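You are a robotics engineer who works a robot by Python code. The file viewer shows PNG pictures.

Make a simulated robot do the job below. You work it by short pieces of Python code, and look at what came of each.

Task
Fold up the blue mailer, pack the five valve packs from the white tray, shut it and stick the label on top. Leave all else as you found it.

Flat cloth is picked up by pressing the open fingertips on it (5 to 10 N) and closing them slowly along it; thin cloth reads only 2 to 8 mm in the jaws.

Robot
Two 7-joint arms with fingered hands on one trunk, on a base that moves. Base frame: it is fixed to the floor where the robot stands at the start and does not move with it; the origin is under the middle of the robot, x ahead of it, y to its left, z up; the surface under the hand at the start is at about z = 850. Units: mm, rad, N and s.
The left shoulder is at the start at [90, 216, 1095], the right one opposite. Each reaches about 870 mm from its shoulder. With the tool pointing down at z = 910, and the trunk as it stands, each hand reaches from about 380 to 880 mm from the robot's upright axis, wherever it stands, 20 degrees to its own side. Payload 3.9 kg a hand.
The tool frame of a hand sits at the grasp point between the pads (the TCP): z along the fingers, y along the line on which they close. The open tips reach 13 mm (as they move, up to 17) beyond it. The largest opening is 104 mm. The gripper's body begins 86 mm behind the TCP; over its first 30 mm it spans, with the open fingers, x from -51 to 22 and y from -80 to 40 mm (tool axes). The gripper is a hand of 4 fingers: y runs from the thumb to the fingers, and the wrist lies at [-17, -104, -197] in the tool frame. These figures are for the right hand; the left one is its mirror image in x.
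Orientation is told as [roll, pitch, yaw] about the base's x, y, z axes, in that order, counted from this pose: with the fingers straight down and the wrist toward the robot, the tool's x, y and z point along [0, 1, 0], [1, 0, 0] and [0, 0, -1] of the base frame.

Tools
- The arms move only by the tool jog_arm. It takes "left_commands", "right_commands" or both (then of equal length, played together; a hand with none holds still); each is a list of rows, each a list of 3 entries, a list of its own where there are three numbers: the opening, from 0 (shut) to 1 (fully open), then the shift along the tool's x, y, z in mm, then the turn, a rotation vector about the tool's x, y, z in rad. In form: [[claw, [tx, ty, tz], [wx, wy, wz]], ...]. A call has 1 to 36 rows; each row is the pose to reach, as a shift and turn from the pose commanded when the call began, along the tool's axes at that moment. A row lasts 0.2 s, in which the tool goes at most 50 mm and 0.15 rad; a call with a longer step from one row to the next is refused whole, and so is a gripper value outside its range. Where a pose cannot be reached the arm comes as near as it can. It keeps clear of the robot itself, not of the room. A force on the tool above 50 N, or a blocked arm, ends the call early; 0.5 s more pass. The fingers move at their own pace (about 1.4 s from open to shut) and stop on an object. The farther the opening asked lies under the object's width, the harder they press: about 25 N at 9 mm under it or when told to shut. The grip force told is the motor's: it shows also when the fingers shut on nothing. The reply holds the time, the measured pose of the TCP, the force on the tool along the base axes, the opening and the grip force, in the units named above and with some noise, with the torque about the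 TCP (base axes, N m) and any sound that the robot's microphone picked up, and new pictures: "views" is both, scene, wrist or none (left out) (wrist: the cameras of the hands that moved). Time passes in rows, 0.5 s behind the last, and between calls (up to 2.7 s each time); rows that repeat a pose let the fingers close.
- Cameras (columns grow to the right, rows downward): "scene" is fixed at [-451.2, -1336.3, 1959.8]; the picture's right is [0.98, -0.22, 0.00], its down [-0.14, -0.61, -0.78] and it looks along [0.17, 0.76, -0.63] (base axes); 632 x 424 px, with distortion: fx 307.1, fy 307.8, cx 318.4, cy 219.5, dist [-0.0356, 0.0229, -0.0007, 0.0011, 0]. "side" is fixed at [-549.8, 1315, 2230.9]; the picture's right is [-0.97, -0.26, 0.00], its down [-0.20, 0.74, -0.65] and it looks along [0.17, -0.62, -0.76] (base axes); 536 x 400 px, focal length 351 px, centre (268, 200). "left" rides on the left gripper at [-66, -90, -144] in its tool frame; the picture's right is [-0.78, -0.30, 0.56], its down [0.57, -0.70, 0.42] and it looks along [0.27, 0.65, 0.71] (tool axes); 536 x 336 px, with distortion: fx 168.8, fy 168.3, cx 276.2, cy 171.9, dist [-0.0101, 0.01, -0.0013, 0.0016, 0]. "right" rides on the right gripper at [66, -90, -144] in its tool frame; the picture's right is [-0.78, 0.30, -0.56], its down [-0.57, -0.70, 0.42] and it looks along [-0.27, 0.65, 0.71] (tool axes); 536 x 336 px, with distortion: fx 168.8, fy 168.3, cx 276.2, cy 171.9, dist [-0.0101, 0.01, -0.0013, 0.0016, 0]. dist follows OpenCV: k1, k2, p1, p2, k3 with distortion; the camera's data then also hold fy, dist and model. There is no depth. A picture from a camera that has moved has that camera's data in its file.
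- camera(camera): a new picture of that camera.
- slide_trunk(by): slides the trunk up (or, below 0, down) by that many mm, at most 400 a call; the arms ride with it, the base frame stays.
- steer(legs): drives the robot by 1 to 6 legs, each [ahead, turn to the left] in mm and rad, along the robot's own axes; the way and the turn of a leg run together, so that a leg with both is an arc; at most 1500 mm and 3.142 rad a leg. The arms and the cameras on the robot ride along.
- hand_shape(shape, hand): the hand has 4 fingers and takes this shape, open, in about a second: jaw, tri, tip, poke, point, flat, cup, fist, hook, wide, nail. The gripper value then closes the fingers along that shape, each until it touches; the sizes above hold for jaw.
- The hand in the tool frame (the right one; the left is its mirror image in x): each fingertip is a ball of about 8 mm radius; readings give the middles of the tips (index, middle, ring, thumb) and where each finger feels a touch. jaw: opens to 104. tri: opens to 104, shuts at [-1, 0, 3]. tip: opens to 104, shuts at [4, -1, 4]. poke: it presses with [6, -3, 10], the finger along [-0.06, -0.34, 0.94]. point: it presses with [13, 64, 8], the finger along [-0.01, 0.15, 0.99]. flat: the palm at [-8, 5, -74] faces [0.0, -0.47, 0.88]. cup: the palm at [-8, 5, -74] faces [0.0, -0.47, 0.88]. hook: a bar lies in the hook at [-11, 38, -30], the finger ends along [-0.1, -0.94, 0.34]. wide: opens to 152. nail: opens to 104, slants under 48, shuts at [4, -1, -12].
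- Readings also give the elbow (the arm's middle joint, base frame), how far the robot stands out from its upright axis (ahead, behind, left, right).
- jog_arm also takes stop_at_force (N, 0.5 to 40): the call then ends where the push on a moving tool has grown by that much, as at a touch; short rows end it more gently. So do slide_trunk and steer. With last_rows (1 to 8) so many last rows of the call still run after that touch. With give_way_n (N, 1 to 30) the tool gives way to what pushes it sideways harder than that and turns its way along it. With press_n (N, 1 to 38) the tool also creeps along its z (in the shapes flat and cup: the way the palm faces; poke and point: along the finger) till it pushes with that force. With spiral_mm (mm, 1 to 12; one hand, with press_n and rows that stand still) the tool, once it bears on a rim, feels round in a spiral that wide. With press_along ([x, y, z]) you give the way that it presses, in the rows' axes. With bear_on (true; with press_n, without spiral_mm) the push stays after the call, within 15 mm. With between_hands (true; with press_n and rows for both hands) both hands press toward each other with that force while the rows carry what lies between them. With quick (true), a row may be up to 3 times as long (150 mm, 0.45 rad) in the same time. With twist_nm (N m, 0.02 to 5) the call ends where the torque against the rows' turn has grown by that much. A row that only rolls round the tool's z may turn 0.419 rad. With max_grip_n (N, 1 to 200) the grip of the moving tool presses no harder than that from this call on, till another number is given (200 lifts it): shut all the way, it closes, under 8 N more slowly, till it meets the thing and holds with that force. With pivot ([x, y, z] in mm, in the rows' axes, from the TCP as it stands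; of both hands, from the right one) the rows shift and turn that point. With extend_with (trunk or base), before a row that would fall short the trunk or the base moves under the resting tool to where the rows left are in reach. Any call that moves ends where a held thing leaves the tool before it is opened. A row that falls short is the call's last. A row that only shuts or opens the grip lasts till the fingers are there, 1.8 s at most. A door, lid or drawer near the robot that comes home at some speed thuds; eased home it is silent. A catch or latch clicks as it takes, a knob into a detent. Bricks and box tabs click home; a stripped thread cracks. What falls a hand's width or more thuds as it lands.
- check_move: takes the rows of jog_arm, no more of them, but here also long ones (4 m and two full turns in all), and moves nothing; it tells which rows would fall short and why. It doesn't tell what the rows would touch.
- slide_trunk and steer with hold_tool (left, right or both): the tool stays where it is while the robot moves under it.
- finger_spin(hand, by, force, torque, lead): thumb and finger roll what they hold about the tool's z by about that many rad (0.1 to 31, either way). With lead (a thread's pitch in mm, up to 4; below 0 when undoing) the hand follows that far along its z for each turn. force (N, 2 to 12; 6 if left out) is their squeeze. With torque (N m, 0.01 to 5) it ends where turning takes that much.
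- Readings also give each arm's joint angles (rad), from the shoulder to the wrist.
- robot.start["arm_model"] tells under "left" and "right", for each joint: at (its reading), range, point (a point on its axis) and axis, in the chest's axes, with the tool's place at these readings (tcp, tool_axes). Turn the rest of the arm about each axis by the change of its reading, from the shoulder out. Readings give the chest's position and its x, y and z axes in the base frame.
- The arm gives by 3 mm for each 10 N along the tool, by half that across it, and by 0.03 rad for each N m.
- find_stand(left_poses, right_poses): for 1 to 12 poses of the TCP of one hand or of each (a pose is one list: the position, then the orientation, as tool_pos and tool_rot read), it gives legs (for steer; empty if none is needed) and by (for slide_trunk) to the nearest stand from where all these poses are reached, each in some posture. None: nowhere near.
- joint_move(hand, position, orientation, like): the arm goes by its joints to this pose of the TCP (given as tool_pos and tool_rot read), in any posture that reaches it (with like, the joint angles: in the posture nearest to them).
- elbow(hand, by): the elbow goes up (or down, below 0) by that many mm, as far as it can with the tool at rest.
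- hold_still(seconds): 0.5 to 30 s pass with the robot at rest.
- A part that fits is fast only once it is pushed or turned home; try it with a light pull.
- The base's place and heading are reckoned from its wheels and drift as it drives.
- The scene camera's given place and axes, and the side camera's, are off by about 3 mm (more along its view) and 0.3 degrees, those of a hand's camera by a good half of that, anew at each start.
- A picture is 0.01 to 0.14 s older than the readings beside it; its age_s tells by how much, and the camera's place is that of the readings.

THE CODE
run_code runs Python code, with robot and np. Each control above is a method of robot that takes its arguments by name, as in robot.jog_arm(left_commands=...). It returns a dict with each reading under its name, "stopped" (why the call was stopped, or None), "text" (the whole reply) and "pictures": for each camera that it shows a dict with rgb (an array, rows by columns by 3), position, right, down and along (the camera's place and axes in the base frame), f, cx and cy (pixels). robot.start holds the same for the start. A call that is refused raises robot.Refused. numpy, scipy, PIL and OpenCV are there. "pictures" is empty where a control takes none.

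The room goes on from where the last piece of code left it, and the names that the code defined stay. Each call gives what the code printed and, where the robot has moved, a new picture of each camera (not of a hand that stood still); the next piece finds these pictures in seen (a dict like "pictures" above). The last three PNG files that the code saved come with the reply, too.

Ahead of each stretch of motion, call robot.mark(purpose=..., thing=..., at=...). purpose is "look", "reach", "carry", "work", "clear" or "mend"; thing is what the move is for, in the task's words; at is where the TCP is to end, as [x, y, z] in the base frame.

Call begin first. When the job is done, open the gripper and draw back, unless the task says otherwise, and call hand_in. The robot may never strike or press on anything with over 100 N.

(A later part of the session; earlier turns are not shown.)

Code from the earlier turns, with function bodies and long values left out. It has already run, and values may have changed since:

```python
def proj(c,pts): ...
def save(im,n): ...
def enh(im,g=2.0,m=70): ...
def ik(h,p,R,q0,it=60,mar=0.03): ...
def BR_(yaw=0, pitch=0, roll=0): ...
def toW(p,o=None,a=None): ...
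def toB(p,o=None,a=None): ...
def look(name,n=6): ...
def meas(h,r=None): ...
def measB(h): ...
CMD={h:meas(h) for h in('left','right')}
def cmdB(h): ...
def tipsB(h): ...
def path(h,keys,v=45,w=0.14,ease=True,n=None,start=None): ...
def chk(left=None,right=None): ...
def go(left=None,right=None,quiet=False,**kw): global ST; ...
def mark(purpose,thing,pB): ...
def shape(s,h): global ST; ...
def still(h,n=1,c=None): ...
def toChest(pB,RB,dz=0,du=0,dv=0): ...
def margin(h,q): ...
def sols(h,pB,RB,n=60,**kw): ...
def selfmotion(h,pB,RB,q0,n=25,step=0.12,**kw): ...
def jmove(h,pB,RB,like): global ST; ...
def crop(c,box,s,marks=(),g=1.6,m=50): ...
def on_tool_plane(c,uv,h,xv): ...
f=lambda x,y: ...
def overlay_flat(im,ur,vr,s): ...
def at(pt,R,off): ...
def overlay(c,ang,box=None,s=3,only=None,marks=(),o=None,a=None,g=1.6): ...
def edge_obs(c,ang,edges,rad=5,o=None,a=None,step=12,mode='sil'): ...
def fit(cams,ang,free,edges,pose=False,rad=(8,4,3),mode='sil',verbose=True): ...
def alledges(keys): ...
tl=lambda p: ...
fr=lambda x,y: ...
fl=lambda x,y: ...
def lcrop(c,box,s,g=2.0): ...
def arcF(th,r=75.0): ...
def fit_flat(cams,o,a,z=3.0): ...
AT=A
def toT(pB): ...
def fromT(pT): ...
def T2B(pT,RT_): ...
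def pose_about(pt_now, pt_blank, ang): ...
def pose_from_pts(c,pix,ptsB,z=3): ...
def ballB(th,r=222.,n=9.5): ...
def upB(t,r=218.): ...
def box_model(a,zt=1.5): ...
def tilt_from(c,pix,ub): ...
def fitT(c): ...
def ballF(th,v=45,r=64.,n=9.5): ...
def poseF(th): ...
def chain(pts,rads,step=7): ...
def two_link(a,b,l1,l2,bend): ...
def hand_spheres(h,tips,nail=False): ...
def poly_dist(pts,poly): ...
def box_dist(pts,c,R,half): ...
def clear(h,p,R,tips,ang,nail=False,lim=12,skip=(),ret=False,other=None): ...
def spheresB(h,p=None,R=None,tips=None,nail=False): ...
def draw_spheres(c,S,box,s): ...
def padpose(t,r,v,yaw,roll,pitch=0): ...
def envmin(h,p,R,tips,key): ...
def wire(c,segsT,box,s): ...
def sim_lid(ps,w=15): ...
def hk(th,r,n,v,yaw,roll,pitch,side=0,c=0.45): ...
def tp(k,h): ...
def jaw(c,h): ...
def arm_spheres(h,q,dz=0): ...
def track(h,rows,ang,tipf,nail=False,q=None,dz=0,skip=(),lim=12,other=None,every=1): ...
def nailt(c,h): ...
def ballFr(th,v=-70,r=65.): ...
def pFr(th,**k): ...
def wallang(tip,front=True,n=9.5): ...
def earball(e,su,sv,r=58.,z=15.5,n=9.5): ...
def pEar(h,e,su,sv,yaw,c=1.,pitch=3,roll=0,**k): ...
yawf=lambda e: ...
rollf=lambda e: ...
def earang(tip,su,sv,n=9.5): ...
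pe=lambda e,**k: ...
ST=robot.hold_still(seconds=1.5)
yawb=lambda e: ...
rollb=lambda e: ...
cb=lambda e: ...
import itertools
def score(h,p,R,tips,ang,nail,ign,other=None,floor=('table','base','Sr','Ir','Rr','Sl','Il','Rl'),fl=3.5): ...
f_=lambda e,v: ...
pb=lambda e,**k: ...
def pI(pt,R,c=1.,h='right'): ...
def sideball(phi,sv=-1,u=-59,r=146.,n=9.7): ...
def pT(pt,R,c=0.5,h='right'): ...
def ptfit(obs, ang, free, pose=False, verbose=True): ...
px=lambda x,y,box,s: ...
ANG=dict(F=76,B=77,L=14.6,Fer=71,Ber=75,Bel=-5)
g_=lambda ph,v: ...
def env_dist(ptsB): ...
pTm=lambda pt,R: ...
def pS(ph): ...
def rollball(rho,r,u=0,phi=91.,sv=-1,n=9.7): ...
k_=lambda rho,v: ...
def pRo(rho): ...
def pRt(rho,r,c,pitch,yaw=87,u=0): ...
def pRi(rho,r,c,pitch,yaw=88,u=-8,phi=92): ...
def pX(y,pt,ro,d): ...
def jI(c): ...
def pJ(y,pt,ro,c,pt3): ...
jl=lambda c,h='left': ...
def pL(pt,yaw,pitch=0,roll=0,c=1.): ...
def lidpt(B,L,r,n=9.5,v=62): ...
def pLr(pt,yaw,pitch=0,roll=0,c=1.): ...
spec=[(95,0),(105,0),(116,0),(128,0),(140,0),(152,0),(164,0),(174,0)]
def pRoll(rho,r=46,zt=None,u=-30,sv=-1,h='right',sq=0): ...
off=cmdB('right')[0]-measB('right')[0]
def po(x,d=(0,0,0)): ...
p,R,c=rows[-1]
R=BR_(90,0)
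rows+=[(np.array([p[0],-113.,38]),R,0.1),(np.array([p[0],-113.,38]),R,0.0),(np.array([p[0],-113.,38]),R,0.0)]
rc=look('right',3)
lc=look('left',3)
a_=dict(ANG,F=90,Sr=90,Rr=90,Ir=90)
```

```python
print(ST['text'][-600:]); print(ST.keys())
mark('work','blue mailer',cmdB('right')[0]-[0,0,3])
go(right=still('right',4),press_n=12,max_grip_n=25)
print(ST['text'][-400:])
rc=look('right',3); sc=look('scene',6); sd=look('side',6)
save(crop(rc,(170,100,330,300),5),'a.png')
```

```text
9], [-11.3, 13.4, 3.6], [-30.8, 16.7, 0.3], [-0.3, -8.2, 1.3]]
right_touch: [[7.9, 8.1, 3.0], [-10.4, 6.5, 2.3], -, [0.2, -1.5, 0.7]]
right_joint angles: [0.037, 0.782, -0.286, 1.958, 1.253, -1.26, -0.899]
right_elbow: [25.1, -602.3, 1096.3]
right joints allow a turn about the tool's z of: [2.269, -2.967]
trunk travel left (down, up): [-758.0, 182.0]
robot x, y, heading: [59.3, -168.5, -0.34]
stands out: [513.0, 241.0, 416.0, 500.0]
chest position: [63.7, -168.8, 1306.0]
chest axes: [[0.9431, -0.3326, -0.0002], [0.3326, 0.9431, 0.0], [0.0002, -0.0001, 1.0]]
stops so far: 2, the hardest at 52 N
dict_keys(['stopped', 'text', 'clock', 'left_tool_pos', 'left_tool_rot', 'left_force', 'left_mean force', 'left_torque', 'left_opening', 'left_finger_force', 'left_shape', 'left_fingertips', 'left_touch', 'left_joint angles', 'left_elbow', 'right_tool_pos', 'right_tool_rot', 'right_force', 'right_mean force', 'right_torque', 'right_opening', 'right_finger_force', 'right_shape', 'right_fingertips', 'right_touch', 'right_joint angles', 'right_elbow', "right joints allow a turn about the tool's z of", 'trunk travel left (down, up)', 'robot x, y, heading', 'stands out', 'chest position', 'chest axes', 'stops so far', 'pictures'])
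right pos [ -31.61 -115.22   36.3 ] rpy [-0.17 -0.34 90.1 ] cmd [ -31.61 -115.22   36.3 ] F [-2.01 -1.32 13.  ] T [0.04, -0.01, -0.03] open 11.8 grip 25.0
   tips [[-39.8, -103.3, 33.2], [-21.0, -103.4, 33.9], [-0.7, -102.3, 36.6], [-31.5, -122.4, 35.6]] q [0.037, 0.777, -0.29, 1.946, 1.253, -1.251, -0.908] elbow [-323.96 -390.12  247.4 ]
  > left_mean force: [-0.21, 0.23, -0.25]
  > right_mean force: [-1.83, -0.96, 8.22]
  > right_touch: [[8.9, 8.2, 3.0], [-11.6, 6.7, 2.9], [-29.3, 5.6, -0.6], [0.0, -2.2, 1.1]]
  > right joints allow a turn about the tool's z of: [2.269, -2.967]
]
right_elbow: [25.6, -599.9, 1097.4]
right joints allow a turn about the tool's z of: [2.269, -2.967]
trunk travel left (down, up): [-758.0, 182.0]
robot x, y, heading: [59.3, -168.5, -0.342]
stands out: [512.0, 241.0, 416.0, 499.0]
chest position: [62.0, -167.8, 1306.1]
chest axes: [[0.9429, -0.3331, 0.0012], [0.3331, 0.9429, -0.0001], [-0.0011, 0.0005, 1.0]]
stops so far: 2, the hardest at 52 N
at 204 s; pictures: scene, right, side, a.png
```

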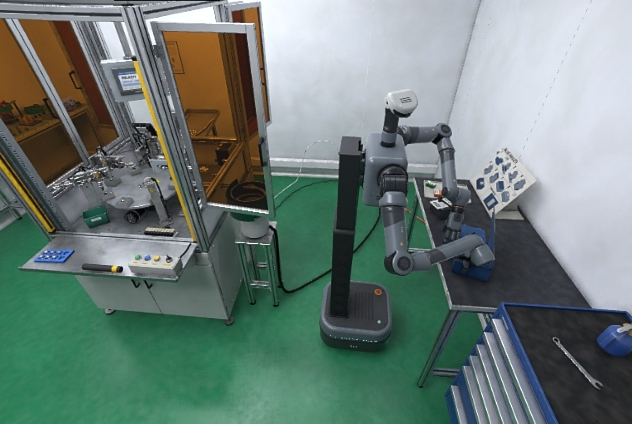

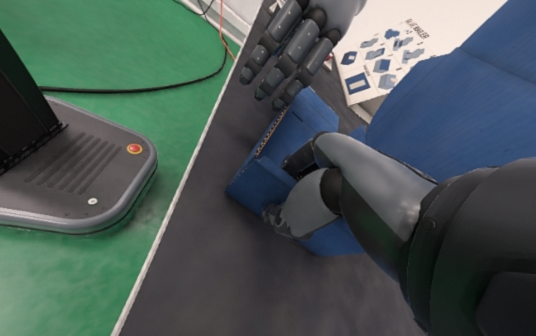

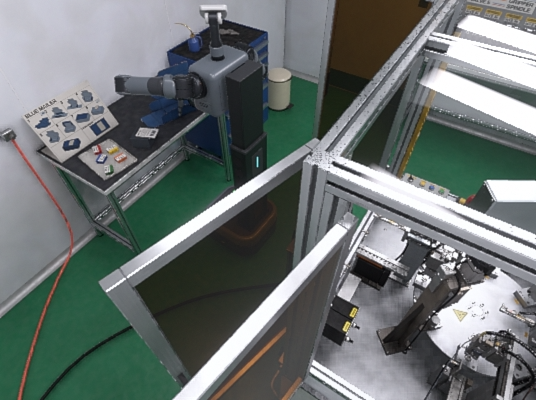

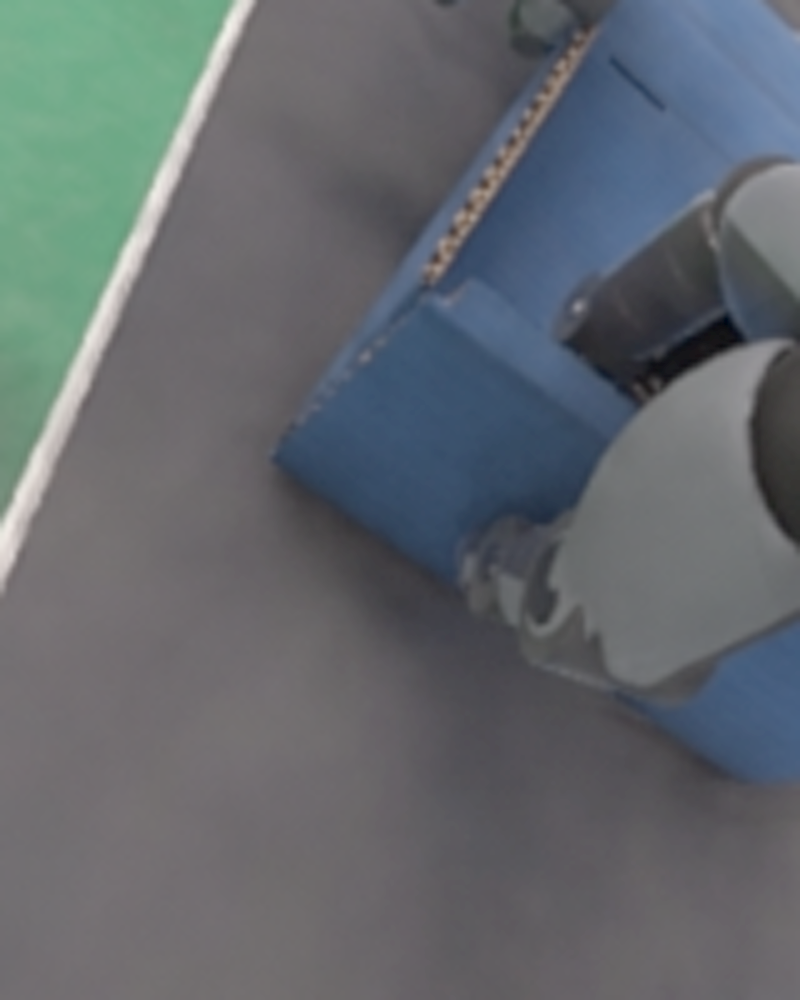

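```python
obs=[(rc,(-78,-121.5,0),0,px(273,458,(170,100),5)),(rc,(78,-121.5,0),0,px(757,783,(170,100),5))]
a3,o3,aa3=ptfit(obs,ANG,[],pose=True)
O,A=o3.copy(),aa3
ANG.update(F=90,B=90,L=15,Sr=90,Rr=70,Ir=110,Fer=90,Ber=90)
print(tipsB('right').round(1))
save(overlay(rc,ANG,(190,130,290,220),10),'a.png')
othR=spheresB('right')
vtop=tipsB('right')[[0,3],1].mean()+1.5
tgt=pLr((-62,vtop,97),-78,-8,-22)
pth=path('left',[pLr((-92,-30,96),-80,-3,-12),pLr((-75,-95,103),-78,-7,-20),tgt],v=40)
q=track('left',pth+[pLr((-62,vtop,87),-78,-8,-22)],ANG,jaw,lim=16,other=othR)
```

```text
{} [ 4.1   7.11 -2.08] res [ 0.5  0.3 -1.7 -0.1]
[[ -39.9 -111.9   33.2]
 [ -21.1 -111.3   33.9]
 [  -0.9 -109.5   36.6]
 [ -30.9 -130.7   35.6]]
0 [-136.   33.   86.] q [ 1.4  0.8 -1.7  2.   1.8 -0.5 -0.5]   | ring_tip/F:6 ring/F:15
1 [-135.   11.  103.] q [ 1.3  0.8 -1.6  1.9  2.  -0.6 -0.6]   | 
2 [-127.  -22.  107.] q [ 1.3  0.7 -1.6  1.8  2.1 -0.7 -0.6]   | 
3 [-115.  -53.  106.] q [ 1.3  0.6 -1.5  1.7  2.1 -0.7 -0.6]  arm/T:36 | ring/other:-1 ring_tip/other:2 ring_tip/Ir:14 ring_tip/Rr:14 ring_tip/F:16
4 [-106.  -67.  102.] q [ 1.3  0.5 -1.5  1.6  2.1 -0.7 -0.6]  arm/T:27 | ring/other:-13 ring_tip/other:-1 ring_tip/Ir:9 ring_tip/Rr:9 middle/other:9 ring_tip/Sr:10 ring_tip/Fer:14
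5 [-106.  -67.   92.] q [ 1.3  0.5 -1.5  1.6  2.1 -0.7 -0.6]  arm/T:30 | ring/other:-14 ring_tip/Rr:-1 ring_tip/Sr:0 ring_tip/Ir:0 ring_tip/Fer:4 ring_tip/other:6 middle/other:7
at 204 s; pictures: a.png
```

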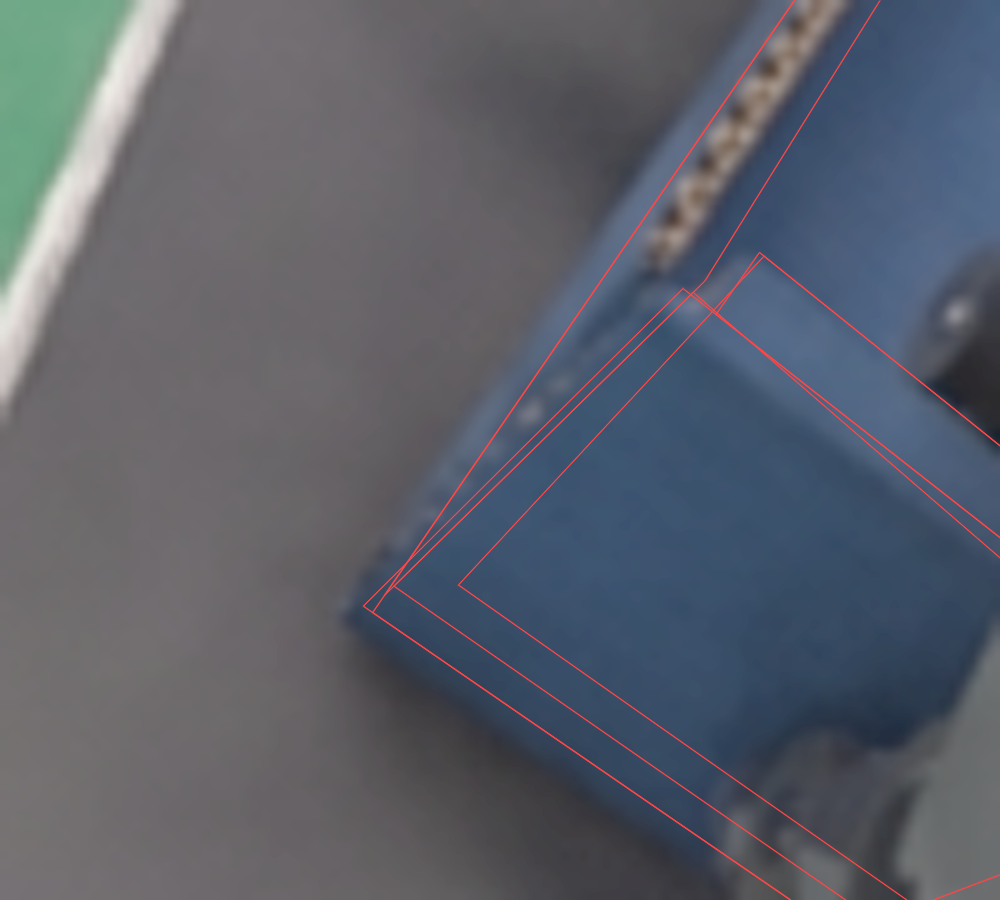

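```python
a2,o2,aa2=fit([sd,sc],ANG,[],alledges(['Sl','Il','Sr']),pose=True,rad=(5,3,2))
a2,o2,aa2=fit([sd,sc],ANG,['L'],alledges(['Sl','Il','Sr','L','T','Dl','Dr','Fel','Bel']),pose=True,rad=(4,3,2))
O,A=o2.copy(),aa2; ANG['L']=a2['L']
print(tipsB('right').round(1))
save(np.hstack([crop(sc,(420,195,520,305),8),overlay(sc,ANG,(420,195,520,305),8)]),'b.png')
save(overlay(rc,ANG,(190,90,330,290),5),'a.png')
othR=spheresB('right'); vtop=tipsB('right')[[0,3],1].mean()+1
res=[]
for yaw,pitch,roll in itertools.product((-15,-30,-45,-60),(-10,-20,-30),(0,10,20)):
    R=BR_(yaw,pitch,roll); p=at((-64,vtop,88),R,nailt(1,'left')[0])
    s,w=score('left',p,R,nailt(1,'left'),ANG,True,{(a,k) for a in('index_tip',) for k in('Rr','Sr','Ir','Fer','F')},othR)
    q,ep,er=ik('left',*toChest(p,R),np.array(ST['left_joint angles']))
    res.append((s,yaw,pitch,roll,w,q.round(1).tolist()))
res.sort(reverse=True)
for r in res[:12]: print(r)
```

```text
{} n [23, 38] med 0.25 ('pose', array([0.98, 4.44]), np.float64(0.62))
{'L': 15.2} n [57, 94] med 0.4 ('pose', array([0.67, 3.65]), np.float64(0.75))
[[ -42.1 -115.1   33.2]
 [ -23.3 -114.7   33.9]
 [  -3.  -113.1   36.6]
 [ -33.3 -134.    35.6]]
(16.5, -15, -30, 20, 'index_tip/other', [0.4, 0.1, -1.5, 1.6, -0.9, -1.3, 1.3])
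(16.0, -30, -30, 20, 'index/Rr', [0.3, 0.3, -1.4, 1.7, -0.9, -1.0, 1.1])
(15.3, -15, -30, 10, 'index/other', [0.3, 0.2, -1.4, 1.6, -0.9, -1.1, 1.3])
(15.2, -45, -30, 20, 'index/Ir', [0.2, 0.3, -1.2, 1.8, -0.7, -0.6, 0.8])
(15.0, -30, -20, 20, 'index/other', [0.6, 0.3, -1.5, 1.8, -0.5, -1.2, 1.1])
(14.7, -15, -20, 20, 'index/other', [0.6, 0.1, -1.6, 1.7, -0.5, -1.5, 1.3])
(14.7, -45, -20, 20, 'index/other', [0.5, 0.4, -1.5, 1.9, -0.4, -0.9, 0.9])
(14.5, -30, -30, 10, 'index/other', [0.2, 0.3, -1.3, 1.7, -0.8, -0.7, 1.1])
(13.6, -15, -30, 0, 'index/other', [0.1, 0.2, -1.3, 1.7, -0.9, -0.8, 1.3])
(13.4, -45, -30, 10, 'index/other', [0.2, 0.4, -1.2, 1.8, -0.4, -0.5, 0.7])
(12.6, -15, -20, 10, 'index/other', [0.5, 0.2, -1.5, 1.8, -0.5, -1.3, 1.3])
(12.4, -30, -30, 0, 'index/other', [0.1, 0.3, -1.2, 1.8, -0.6, -0.6, 0.9])
at 204 s; pictures: b.png, a.png
```

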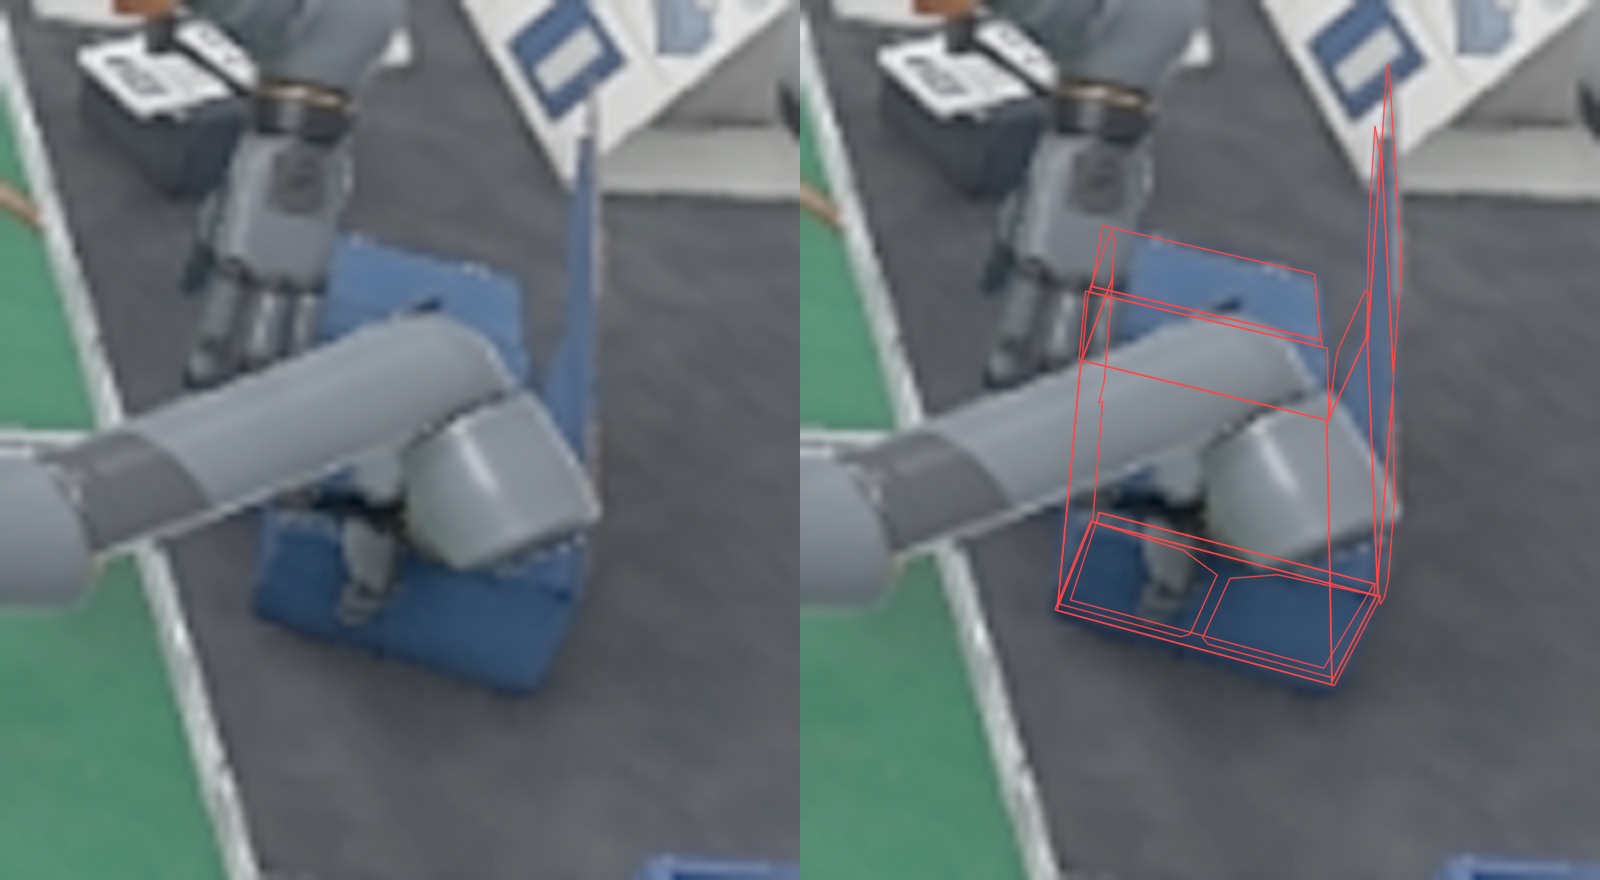

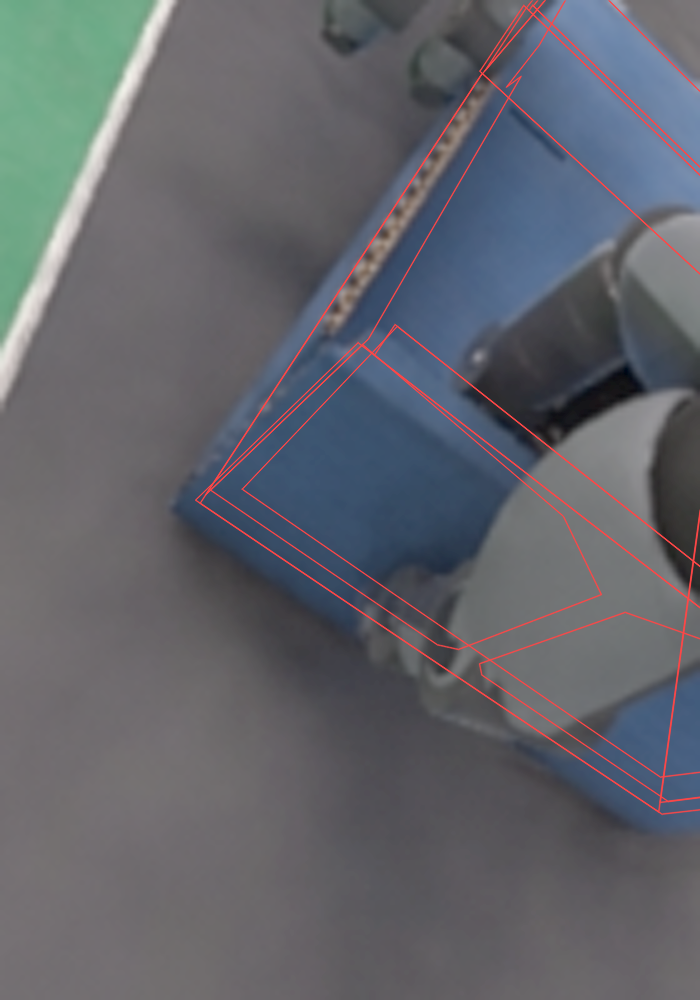

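```python
O=toW(np.array([-1.5,-7.3,0]))[:2].copy(); dA=np.degrees(AT-A)
print(tipsB('right').round(1),measB('left')[0])
othR=np.vstack([spheresB('right'),arm_spheres('right',np.array(ST['right_joint angles']))]); vtop=-116
def pLn(pt,yaw,pitch=0,roll=0,c=1.): R=BR_(yaw,pitch,roll); return (at(pt,R,nailt(c,'left')[0]),R,c)
CMD['left']=meas('left')
pth=path('left',[pLn((-112,-62,98),-66,-9,5),pLn((-80,-108,104),-52,-17,14),pLn((-64,vtop,97),-48,-18,16)],v=40)
q=track('left',pth+[pLn((-64,vtop,87),-48,-18,16)],ANG,nailt,nail=True,lim=16,other=othR)
chk(left=pth)
```

```text
[[ -40.6 -107.8   33.2]
 [ -21.8 -107.4   33.9]
 [  -1.5 -105.8   36.6]
 [ -31.8 -126.7   35.6]] [-136.03   42.19   69.4 ]
0 [-135.   34.   76.] q [ 1.4  0.8 -1.9  2.1  1.4 -0.4 -0.1]   | 
1 [-131.   17.   87.] q [ 1.3  0.8 -1.8  2.1  0.9 -0.4  0.3]   | 
2 [-126.   -1.   93.] q [ 1.1  0.8 -1.6  2.1  0.6 -0.5  0.5]   | 
3 [-121.  -20.   93.] q [ 0.9  0.8 -1.5  2.1  0.3 -0.6  0.6]   | 
4 [-114.  -41.   93.] q [ 0.8  0.7 -1.5  2.1  0.1 -0.7  0.7]   | 
5 [-105.  -59.   92.] q [ 0.7  0.5 -1.5  2.  -0.1 -0.8  0.8]   | index_tip/Ir:14 index_tip/Rr:14
6 [-95. -66.  85.] q [ 0.6  0.5 -1.5  1.9 -0.2 -0.8  0.8]   | index_tip/Ir:8 index_tip/Rr:8 index/other:10 index_tip/Sr:10 index_tip/other:11 index_tip/Fer:13 index_tip/F:14
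7 [-95. -66.  75.] q [ 0.6  0.5 -1.5  1.9 -0.2 -0.8  0.8]   | index_tip/Ir:-2 index_tip/Rr:-2 index_tip/Sr:1 index_tip/Fer:3 index_tip/F:7 index/Ir:14 index/Rr:14
7 rows: every row is in reach
left fingertips at the last pose, as now bent (base frame): [[396.0, -509.0, 948.0], [418.0, -506.0, 953.0], [440.0, -500.0, 963.0], [392.0, -394.0, 916.0]]
at 204 s; pictures: scene, side
```

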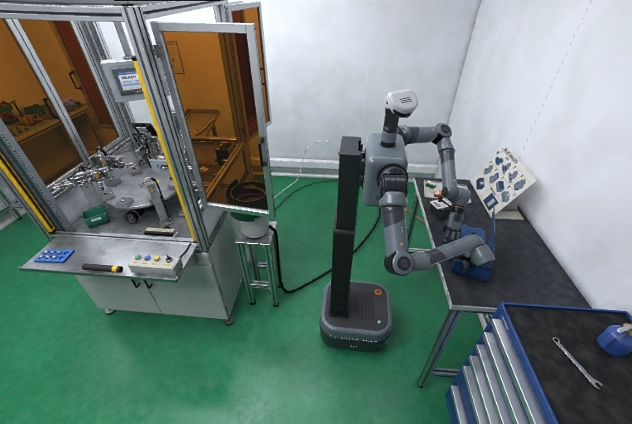

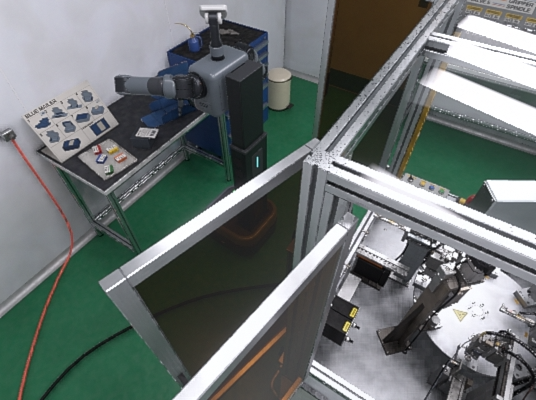

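```python
mark('reach','blue mailer',(-95,-66,88))
shape('nail','left'); CMD['left']=meas('left')
pth=path('left',[pLn((-112,-62,100),-66,-9,5),pLn((-82,-108,106),-52,-17,14),pLn((-65,vtop,100),-48,-18,16)],v=40)
go(left=pth)
rc=look('right',3); lc=look('left',3)
save(np.hstack([overlay(rc,ANG,(190,90,330,250),5,only=['Sr','Rr','F']),crop(rc,(190,90,330,250),5)]),'a.png')
save(np.hstack([overlay(lc,ANG,(200,80,360,240),5,only=['Sr','Rr','F','Ir']),crop(lc,(200,80,360,240),5)]),'b.png')
```

```text
left pos [-95.77 -64.07  87.1 ] rpy [ 16.1  -17.76 -47.97] cmd [-95.61 -66.    87.78] F [ 0.68  0.59 -0.4 ] T [0.01, -0.0, -0.03] open 104.0 grip 0.1
   tips [[-65.7, -113.2, 99.7], [-109.4, -51.8, 130.6], [-102.5, -35.3, 142.4], [-133.8, -21.7, 68.0]] q [0.614, 0.483, -1.443, 1.944, -0.204, -0.86, 0.789] elbow [-371.54  343.17  241.3 ]
  > right_touch: [[7.7, 8.1, 3.2], [-11.0, 6.8, 2.9], [-29.6, 6.1, -1.3], [-0.5, -2.2, 0.7]]
  > left joints allow a turn about the tool's z of: [1.396, -1.396]
at 207 s; pictures: scene, left, side, a.png, b.png
```

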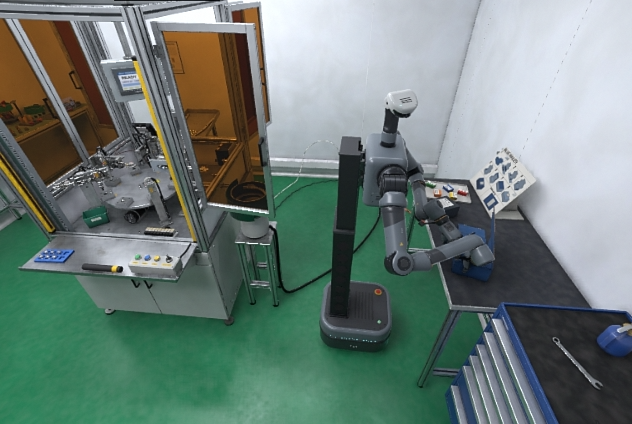

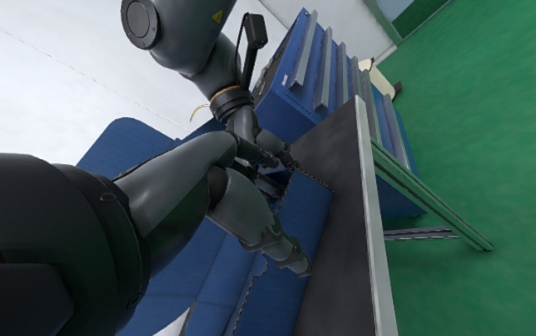

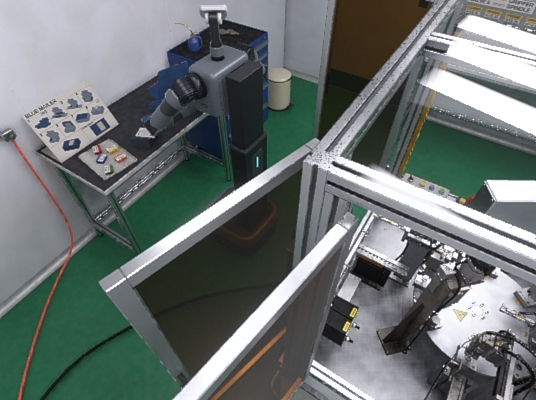

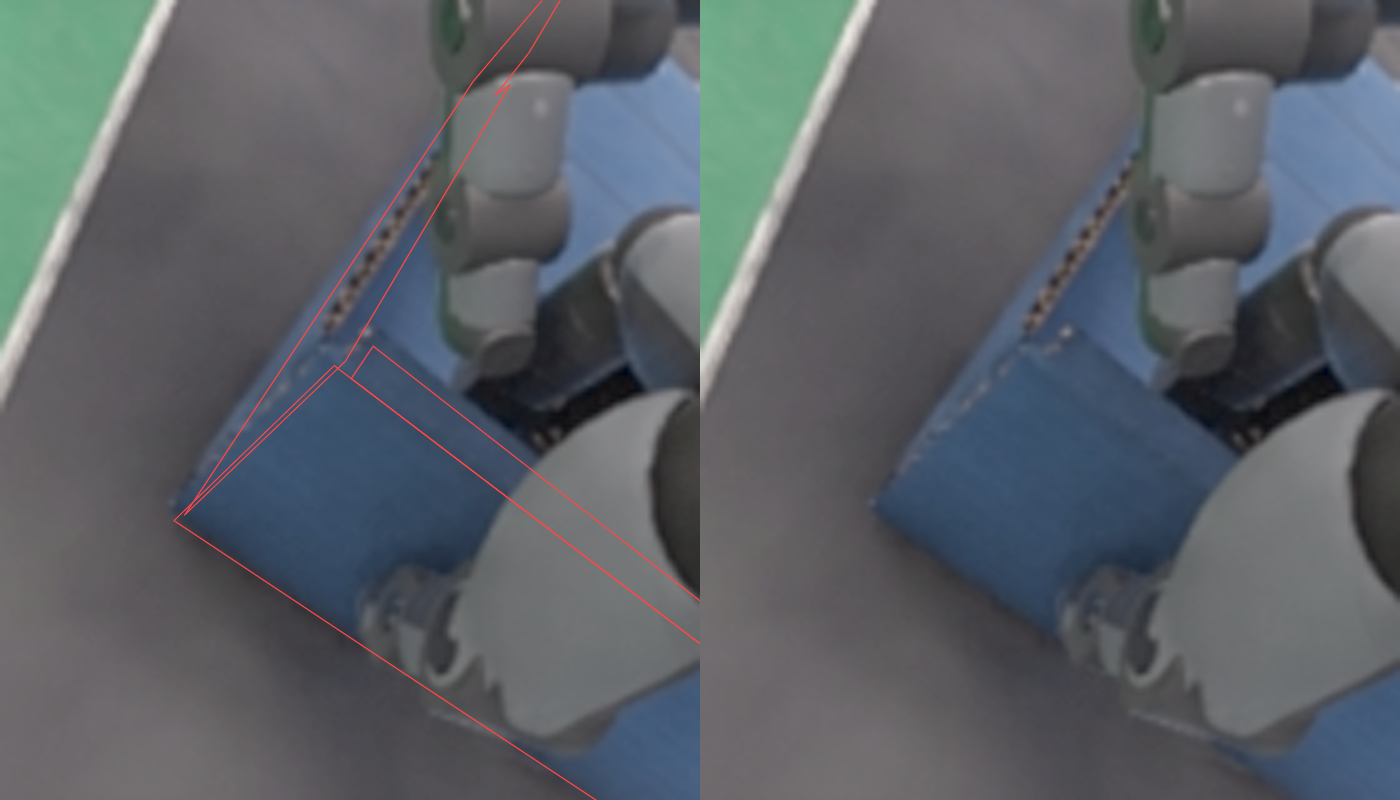

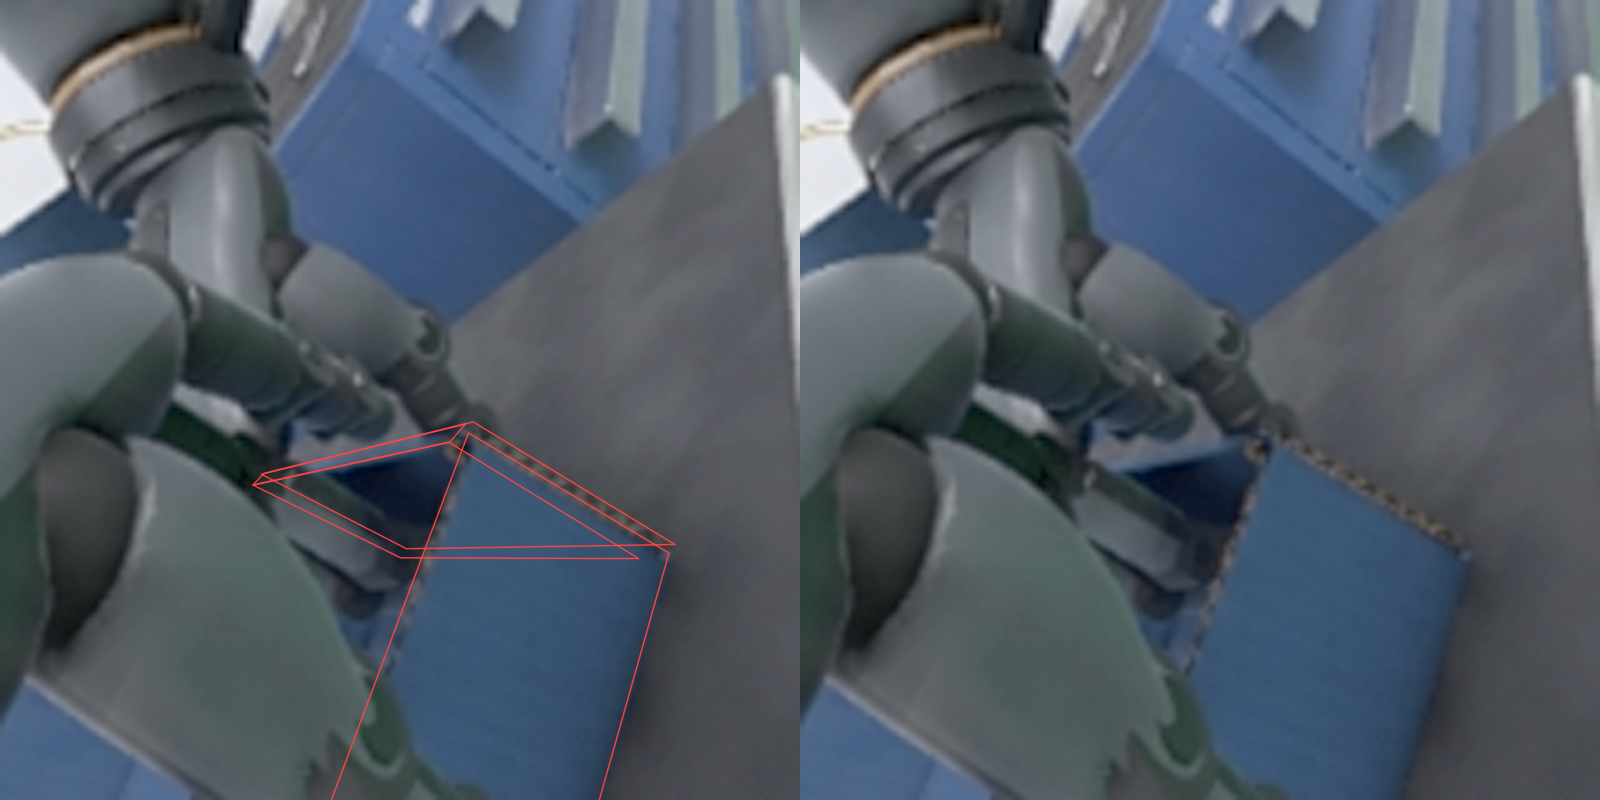

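```python
p,R=cmdB('left'); mark('work','blue mailer',p-[0,0,16])
rows=[(p+[0,-1,-d],R,1) for d in (5,10,14,18,22,26)]
go(left=rows,right=still('right',6),stop_at_force=13,max_grip_n=9)
print([l for l in ST['text'].split('\n') if 'sound' in l or 'click' in l])
rc=look('right',3); lc=look('left',3)
save(np.hstack([crop(rc,(190,90,330,250),5),crop(lc,(200,80,360,240),5)]),'a.png')
```

```text
left pos [-96.86 -67.25  66.2 ] rpy [ 15.76 -18.85 -48.37] cmd [-95.61 -67.    61.78] F [-0.82 -0.93  8.3 ] T [-0.42, -0.27, -0.1] open 104.1 grip 0.1
   tips [[-65.6, -121.1, 82.2], [-110.7, -54.1, 109.4], [-103.8, -37.4, 120.9], [-134.3, -24.9, 46.1]] q [0.585, 0.469, -1.457, 1.876, -0.274, -0.787, 0.834] elbow [-381.62  341.92  232.8 ]
right pos [ -31.24 -117.68   34.9 ] rpy [-0.17 -0.23 91.43] cmd [ -32.07 -119.47   36.3 ] F [ 1.98 -0.58  8.5 ] T [0.03, -0.01, 0.01] open 10.6 grip 9.4
   tips [[-39.7, -106.0, 31.8], [-20.9, -105.6, 32.5], [-1.2, -104.7, 34.1], [-30.7, -127.2, 33.4]] q [0.038, 0.777, -0.291, 1.946, 1.253, -1.251, -0.906] elbow [-316.34 -400.08  242.8 ]
  > left_touch: [[-10.6, 59.7, 4.4], -, -, -]
  > right_touch: [[8.0, 4.9, 2.9], [-11.1, 6.1, 3.6], -, [0.3, -3.1, 2.2]]
  > left joints allow a turn about the tool's z of: [1.396, -1.396]
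  > right joints allow a turn about the tool's z of: [1.745, -2.967]
[]
at 209 s; pictures: scene, left, side, a.png
```

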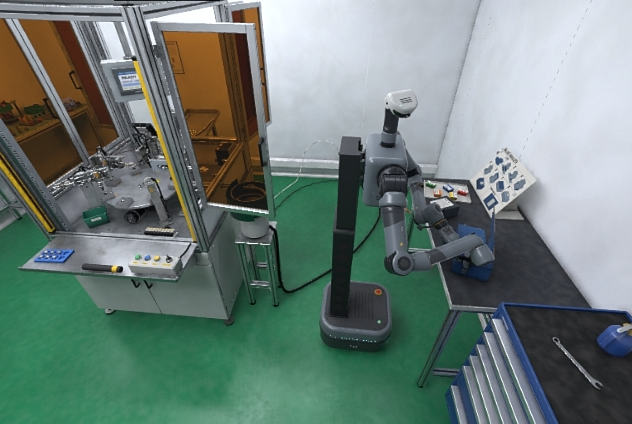

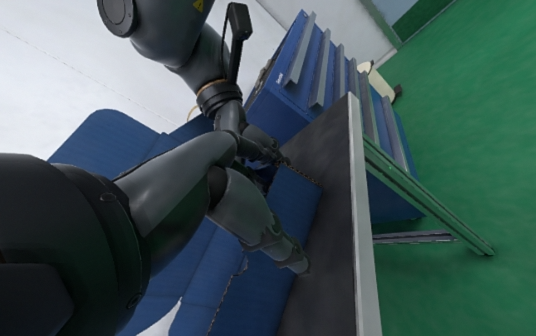

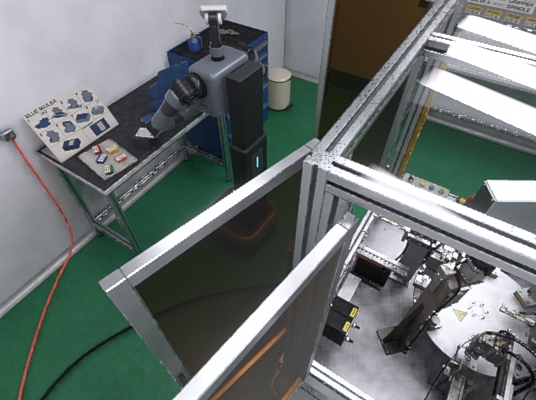

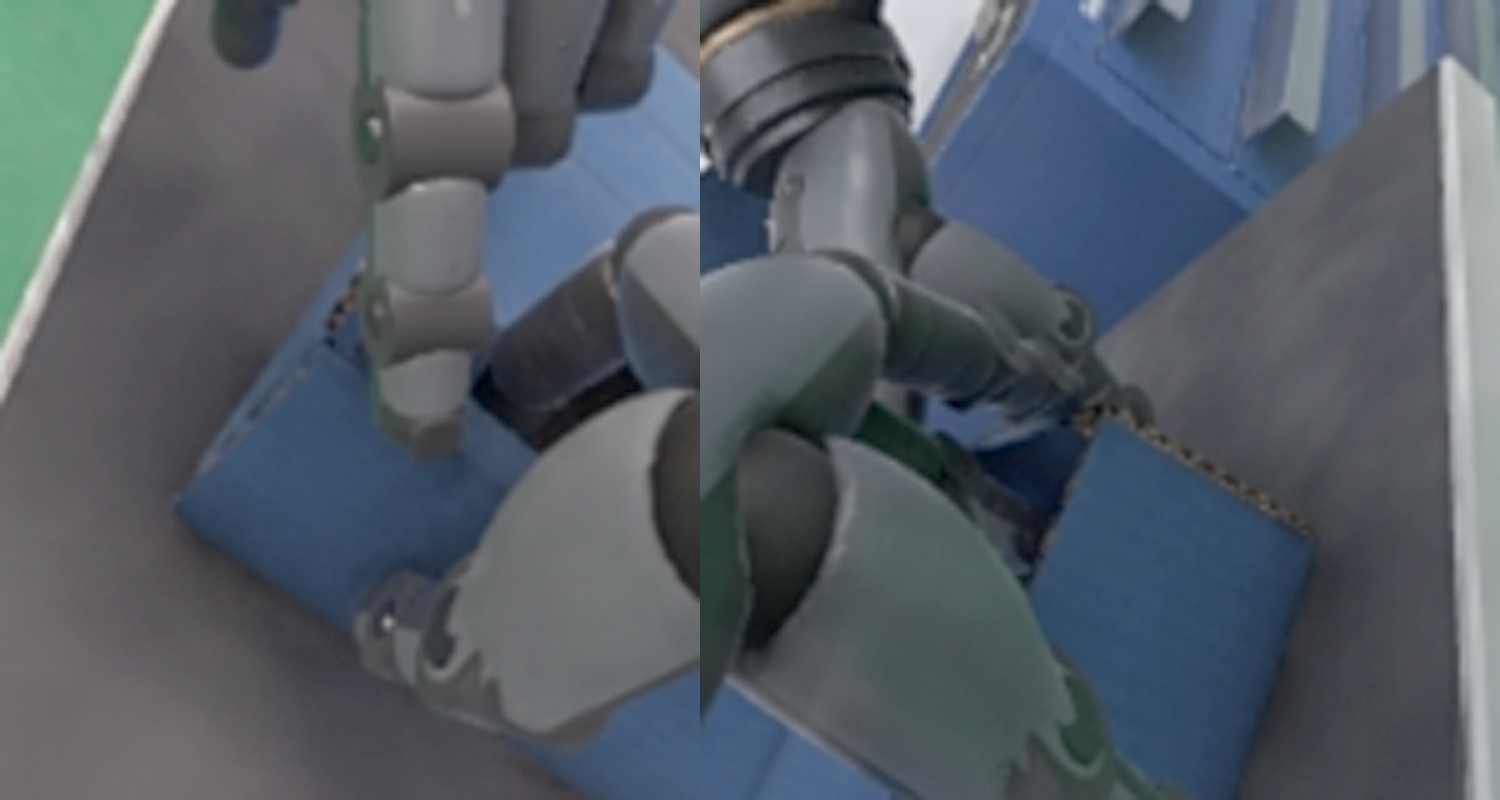

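```python
def touchB(h):
    p,R=measB(h); return [None if t is None or isinstance(t,str) else (p+R@np.array(t,float)).round(1).tolist() for t in ST.get(h+'_touch',[])]
print(ST['left_touch'],ST['right_touch']); print(touchB('left'),touchB('right'))
p,R=cmdB('left')
rows=[(p+[-0.5*k,1.0*k,-2.5*k],R,1) for k in (1,2,3,4,5)]
go(left=rows,right=still('right',5),stop_at_force=14,max_grip_n=16)
print(touchB('left'),touchB('right'))
rc=look('right',3); lc=look('left',3)
save(np.hstack([crop(rc,(190,90,330,250),5),crop(lc,(200,80,360,240),5)]),'a.png')
```

```text
[[-10.6, 59.7, 4.4], None, None, None] [[8.0, 4.9, 2.9], [-11.1, 6.1, 3.6], None, [0.3, -3.1, 2.2]]
[[-64.5, -117.2, 78.8], None, None, None] [[-39.3, -113.0, 32.0], [-20.3, -111.3, 31.4], None, [-31.5, -120.8, 32.7]]
left pos [-97.11 -68.64  60.2 ] rpy [ 15.7  -20.11 -48.54] cmd [-98.11 -62.    49.28] F [ 2.77 -9.63 17.2 ] T [-0.71, -0.48, -0.14] open 104.1 grip 0.0
   tips [[-66.3, -122.3, 77.6], [-111.6, -54.7, 102.9], [-104.7, -37.8, 114.3], [-134.1, -26.5, 38.8]] q [0.557, 0.473, -1.452, 1.857, -0.318, -0.744, 0.85] elbow [-386.1   339.43  231.8 ]
right pos [ -31.29 -117.96   34.6 ] rpy [-0.17 -0.34 91.43] cmd [ -32.07 -119.47   36.3 ] F [1.7 3.  7. ] T [0.03, -0.01, 0.01] open 10.5 grip 16.0
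   tips [[-39.8, -106.3, 31.5], [-21.0, -105.9, 32.2], [-1.2, -105.0, 33.9], [-31.3, -127.5, 33.3]] q [0.04, 0.775, -0.293, 1.944, 1.253, -1.251, -0.908] elbow [-316.34 -400.08  242.8 ]
  > left_touch: [[-10.3, 60.0, 1.0], -, -, -]
  > right_touch: [[7.6, 6.6, 3.1], [-11.2, 5.9, 3.0], [-30.2, 5.1, -0.3], [0.3, -2.9, 0.7]]
  > left joints allow a turn about the tool's z of: [1.571, -1.396]
  > right joints allow a turn about the tool's z of: [1.745, -2.967]
[[-66.2, -118.2, 77.3], None, None, None] [[-39.0, -111.5, 31.5], [-20.2, -111.8, 31.7], [-1.2, -112.1, 35.0], [-31.5, -120.9, 33.9]]
at 210 s; pictures: scene, left, side, a.png
```

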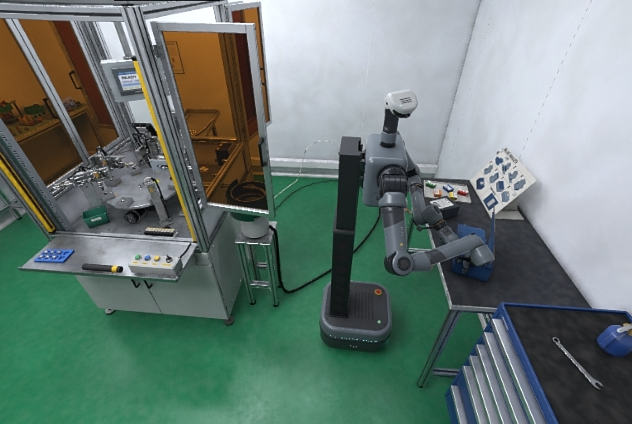

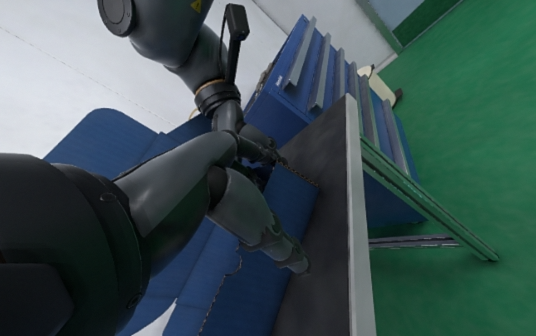

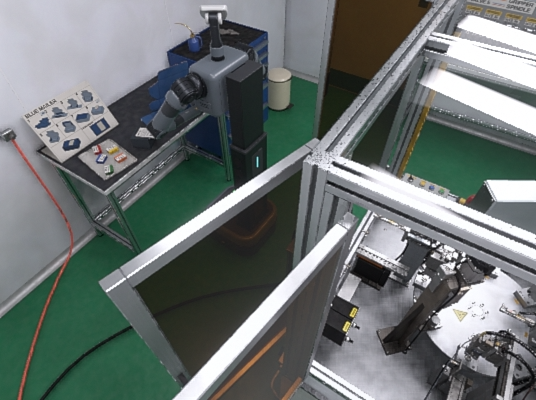

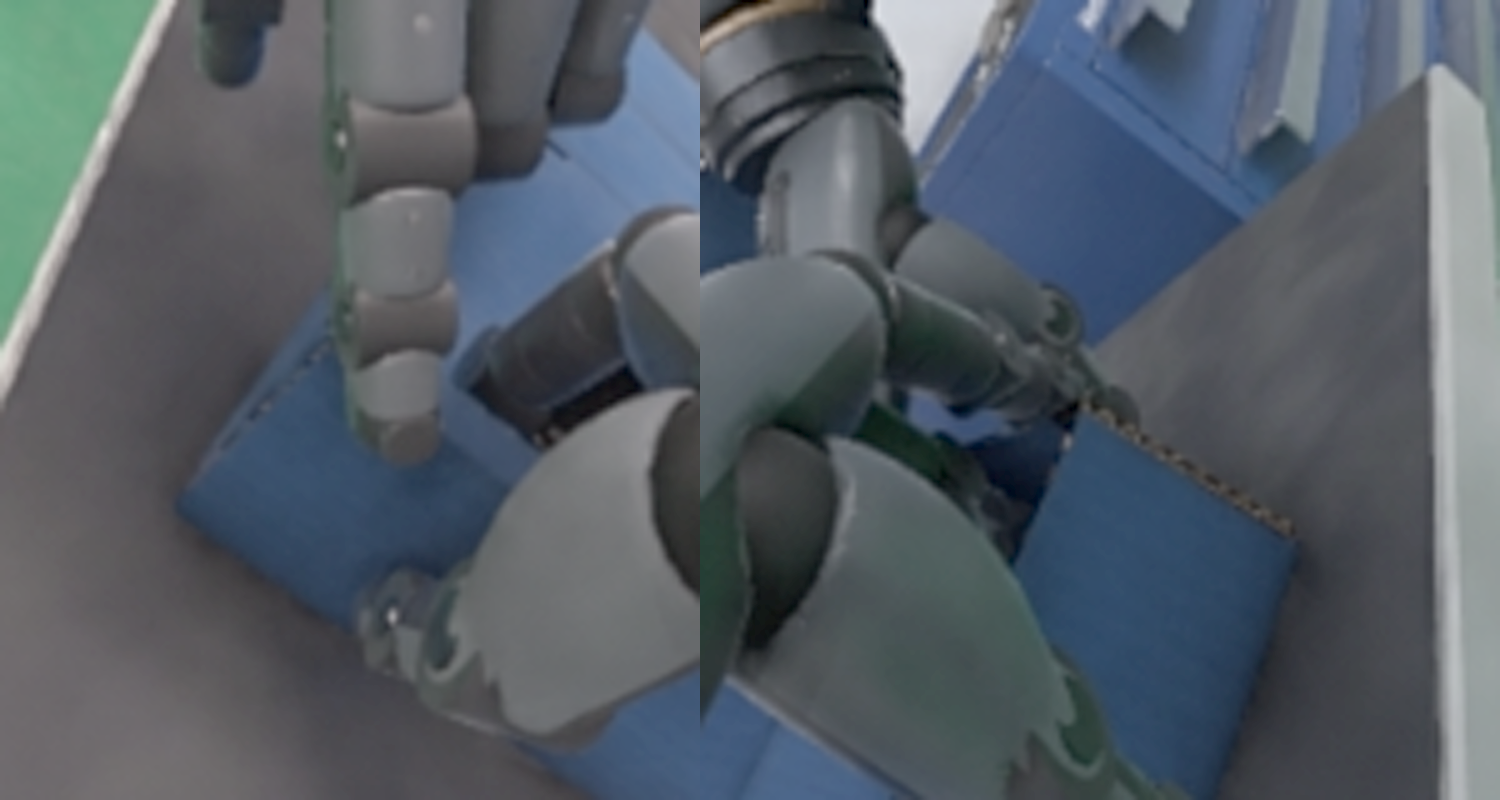

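```python
p,R=cmdB('left'); pm,Rm=measB('left')
tg=pLn((-66,-108,99),-48,-8,10)
mark('mend','blue mailer',tg[0])
go(left=[(p+[1,-3,12],R,1),(p+[2,-3,28],R,1)]+path('left',[tg],start=(p+[2,-3,28],R,1),n=2,ease=False))
rc=look('right',10); lc=look('left',10)
save(np.hstack([enh(crop(rc,(240,140,300,190),14)) if 0 else crop(rc,(240,140,300,190),14,g=2.2),overlay(rc,ANG,(240,140,300,190),14,only=['Sr','Rr','F','Ir'],g=2.2)]),'a.png')
b=proj(lc,toW(np.array([-74,-116,77.]))).ravel(); bx=(int(b[0]-30),int(b[1]-25),int(b[0]+30),int(b[1]+25))
save(np.hstack([crop(lc,bx,14,g=2.2),overlay(lc,ANG,bx,14,only=['Sr','Rr','F','Ir'],g=2.2)]),'b.png'); print(bx,toB(lc['position']),toB(rc['position']))
```

```text
left pos [-97.57 -57.77  95.  ] rpy [  9.97  -8.02 -48.2 ] cmd [-96.9  -56.8   95.83] F [-0.09  0.66 -0.4 ] T [0.03, -0.01, 0.0] open 103.5 grip 0.0
   tips [[-67.2, -108.9, 97.9], [-102.3, -47.8, 140.9], [-92.8, -32.1, 152.0], [-137.1, -13.5, 85.8]] q [0.785, 0.503, -1.435, 2.0, 0.192, -0.967, 0.705] elbow [-332.82  349.75  274.4 ]
  > right_touch: [[9.9, 11.1, 3.7], [-8.8, 4.4, 3.0], -, [0.5, -2.7, 2.2]]
  > left joints allow a turn about the tool's z of: [2.793, -1.396]
(261, 138, 321, 188) [-234.59  -35.13  212.22] [ -94.02 -207.26  177.96]
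at 212 s; pictures: scene, left, side, a.png, b.png
```

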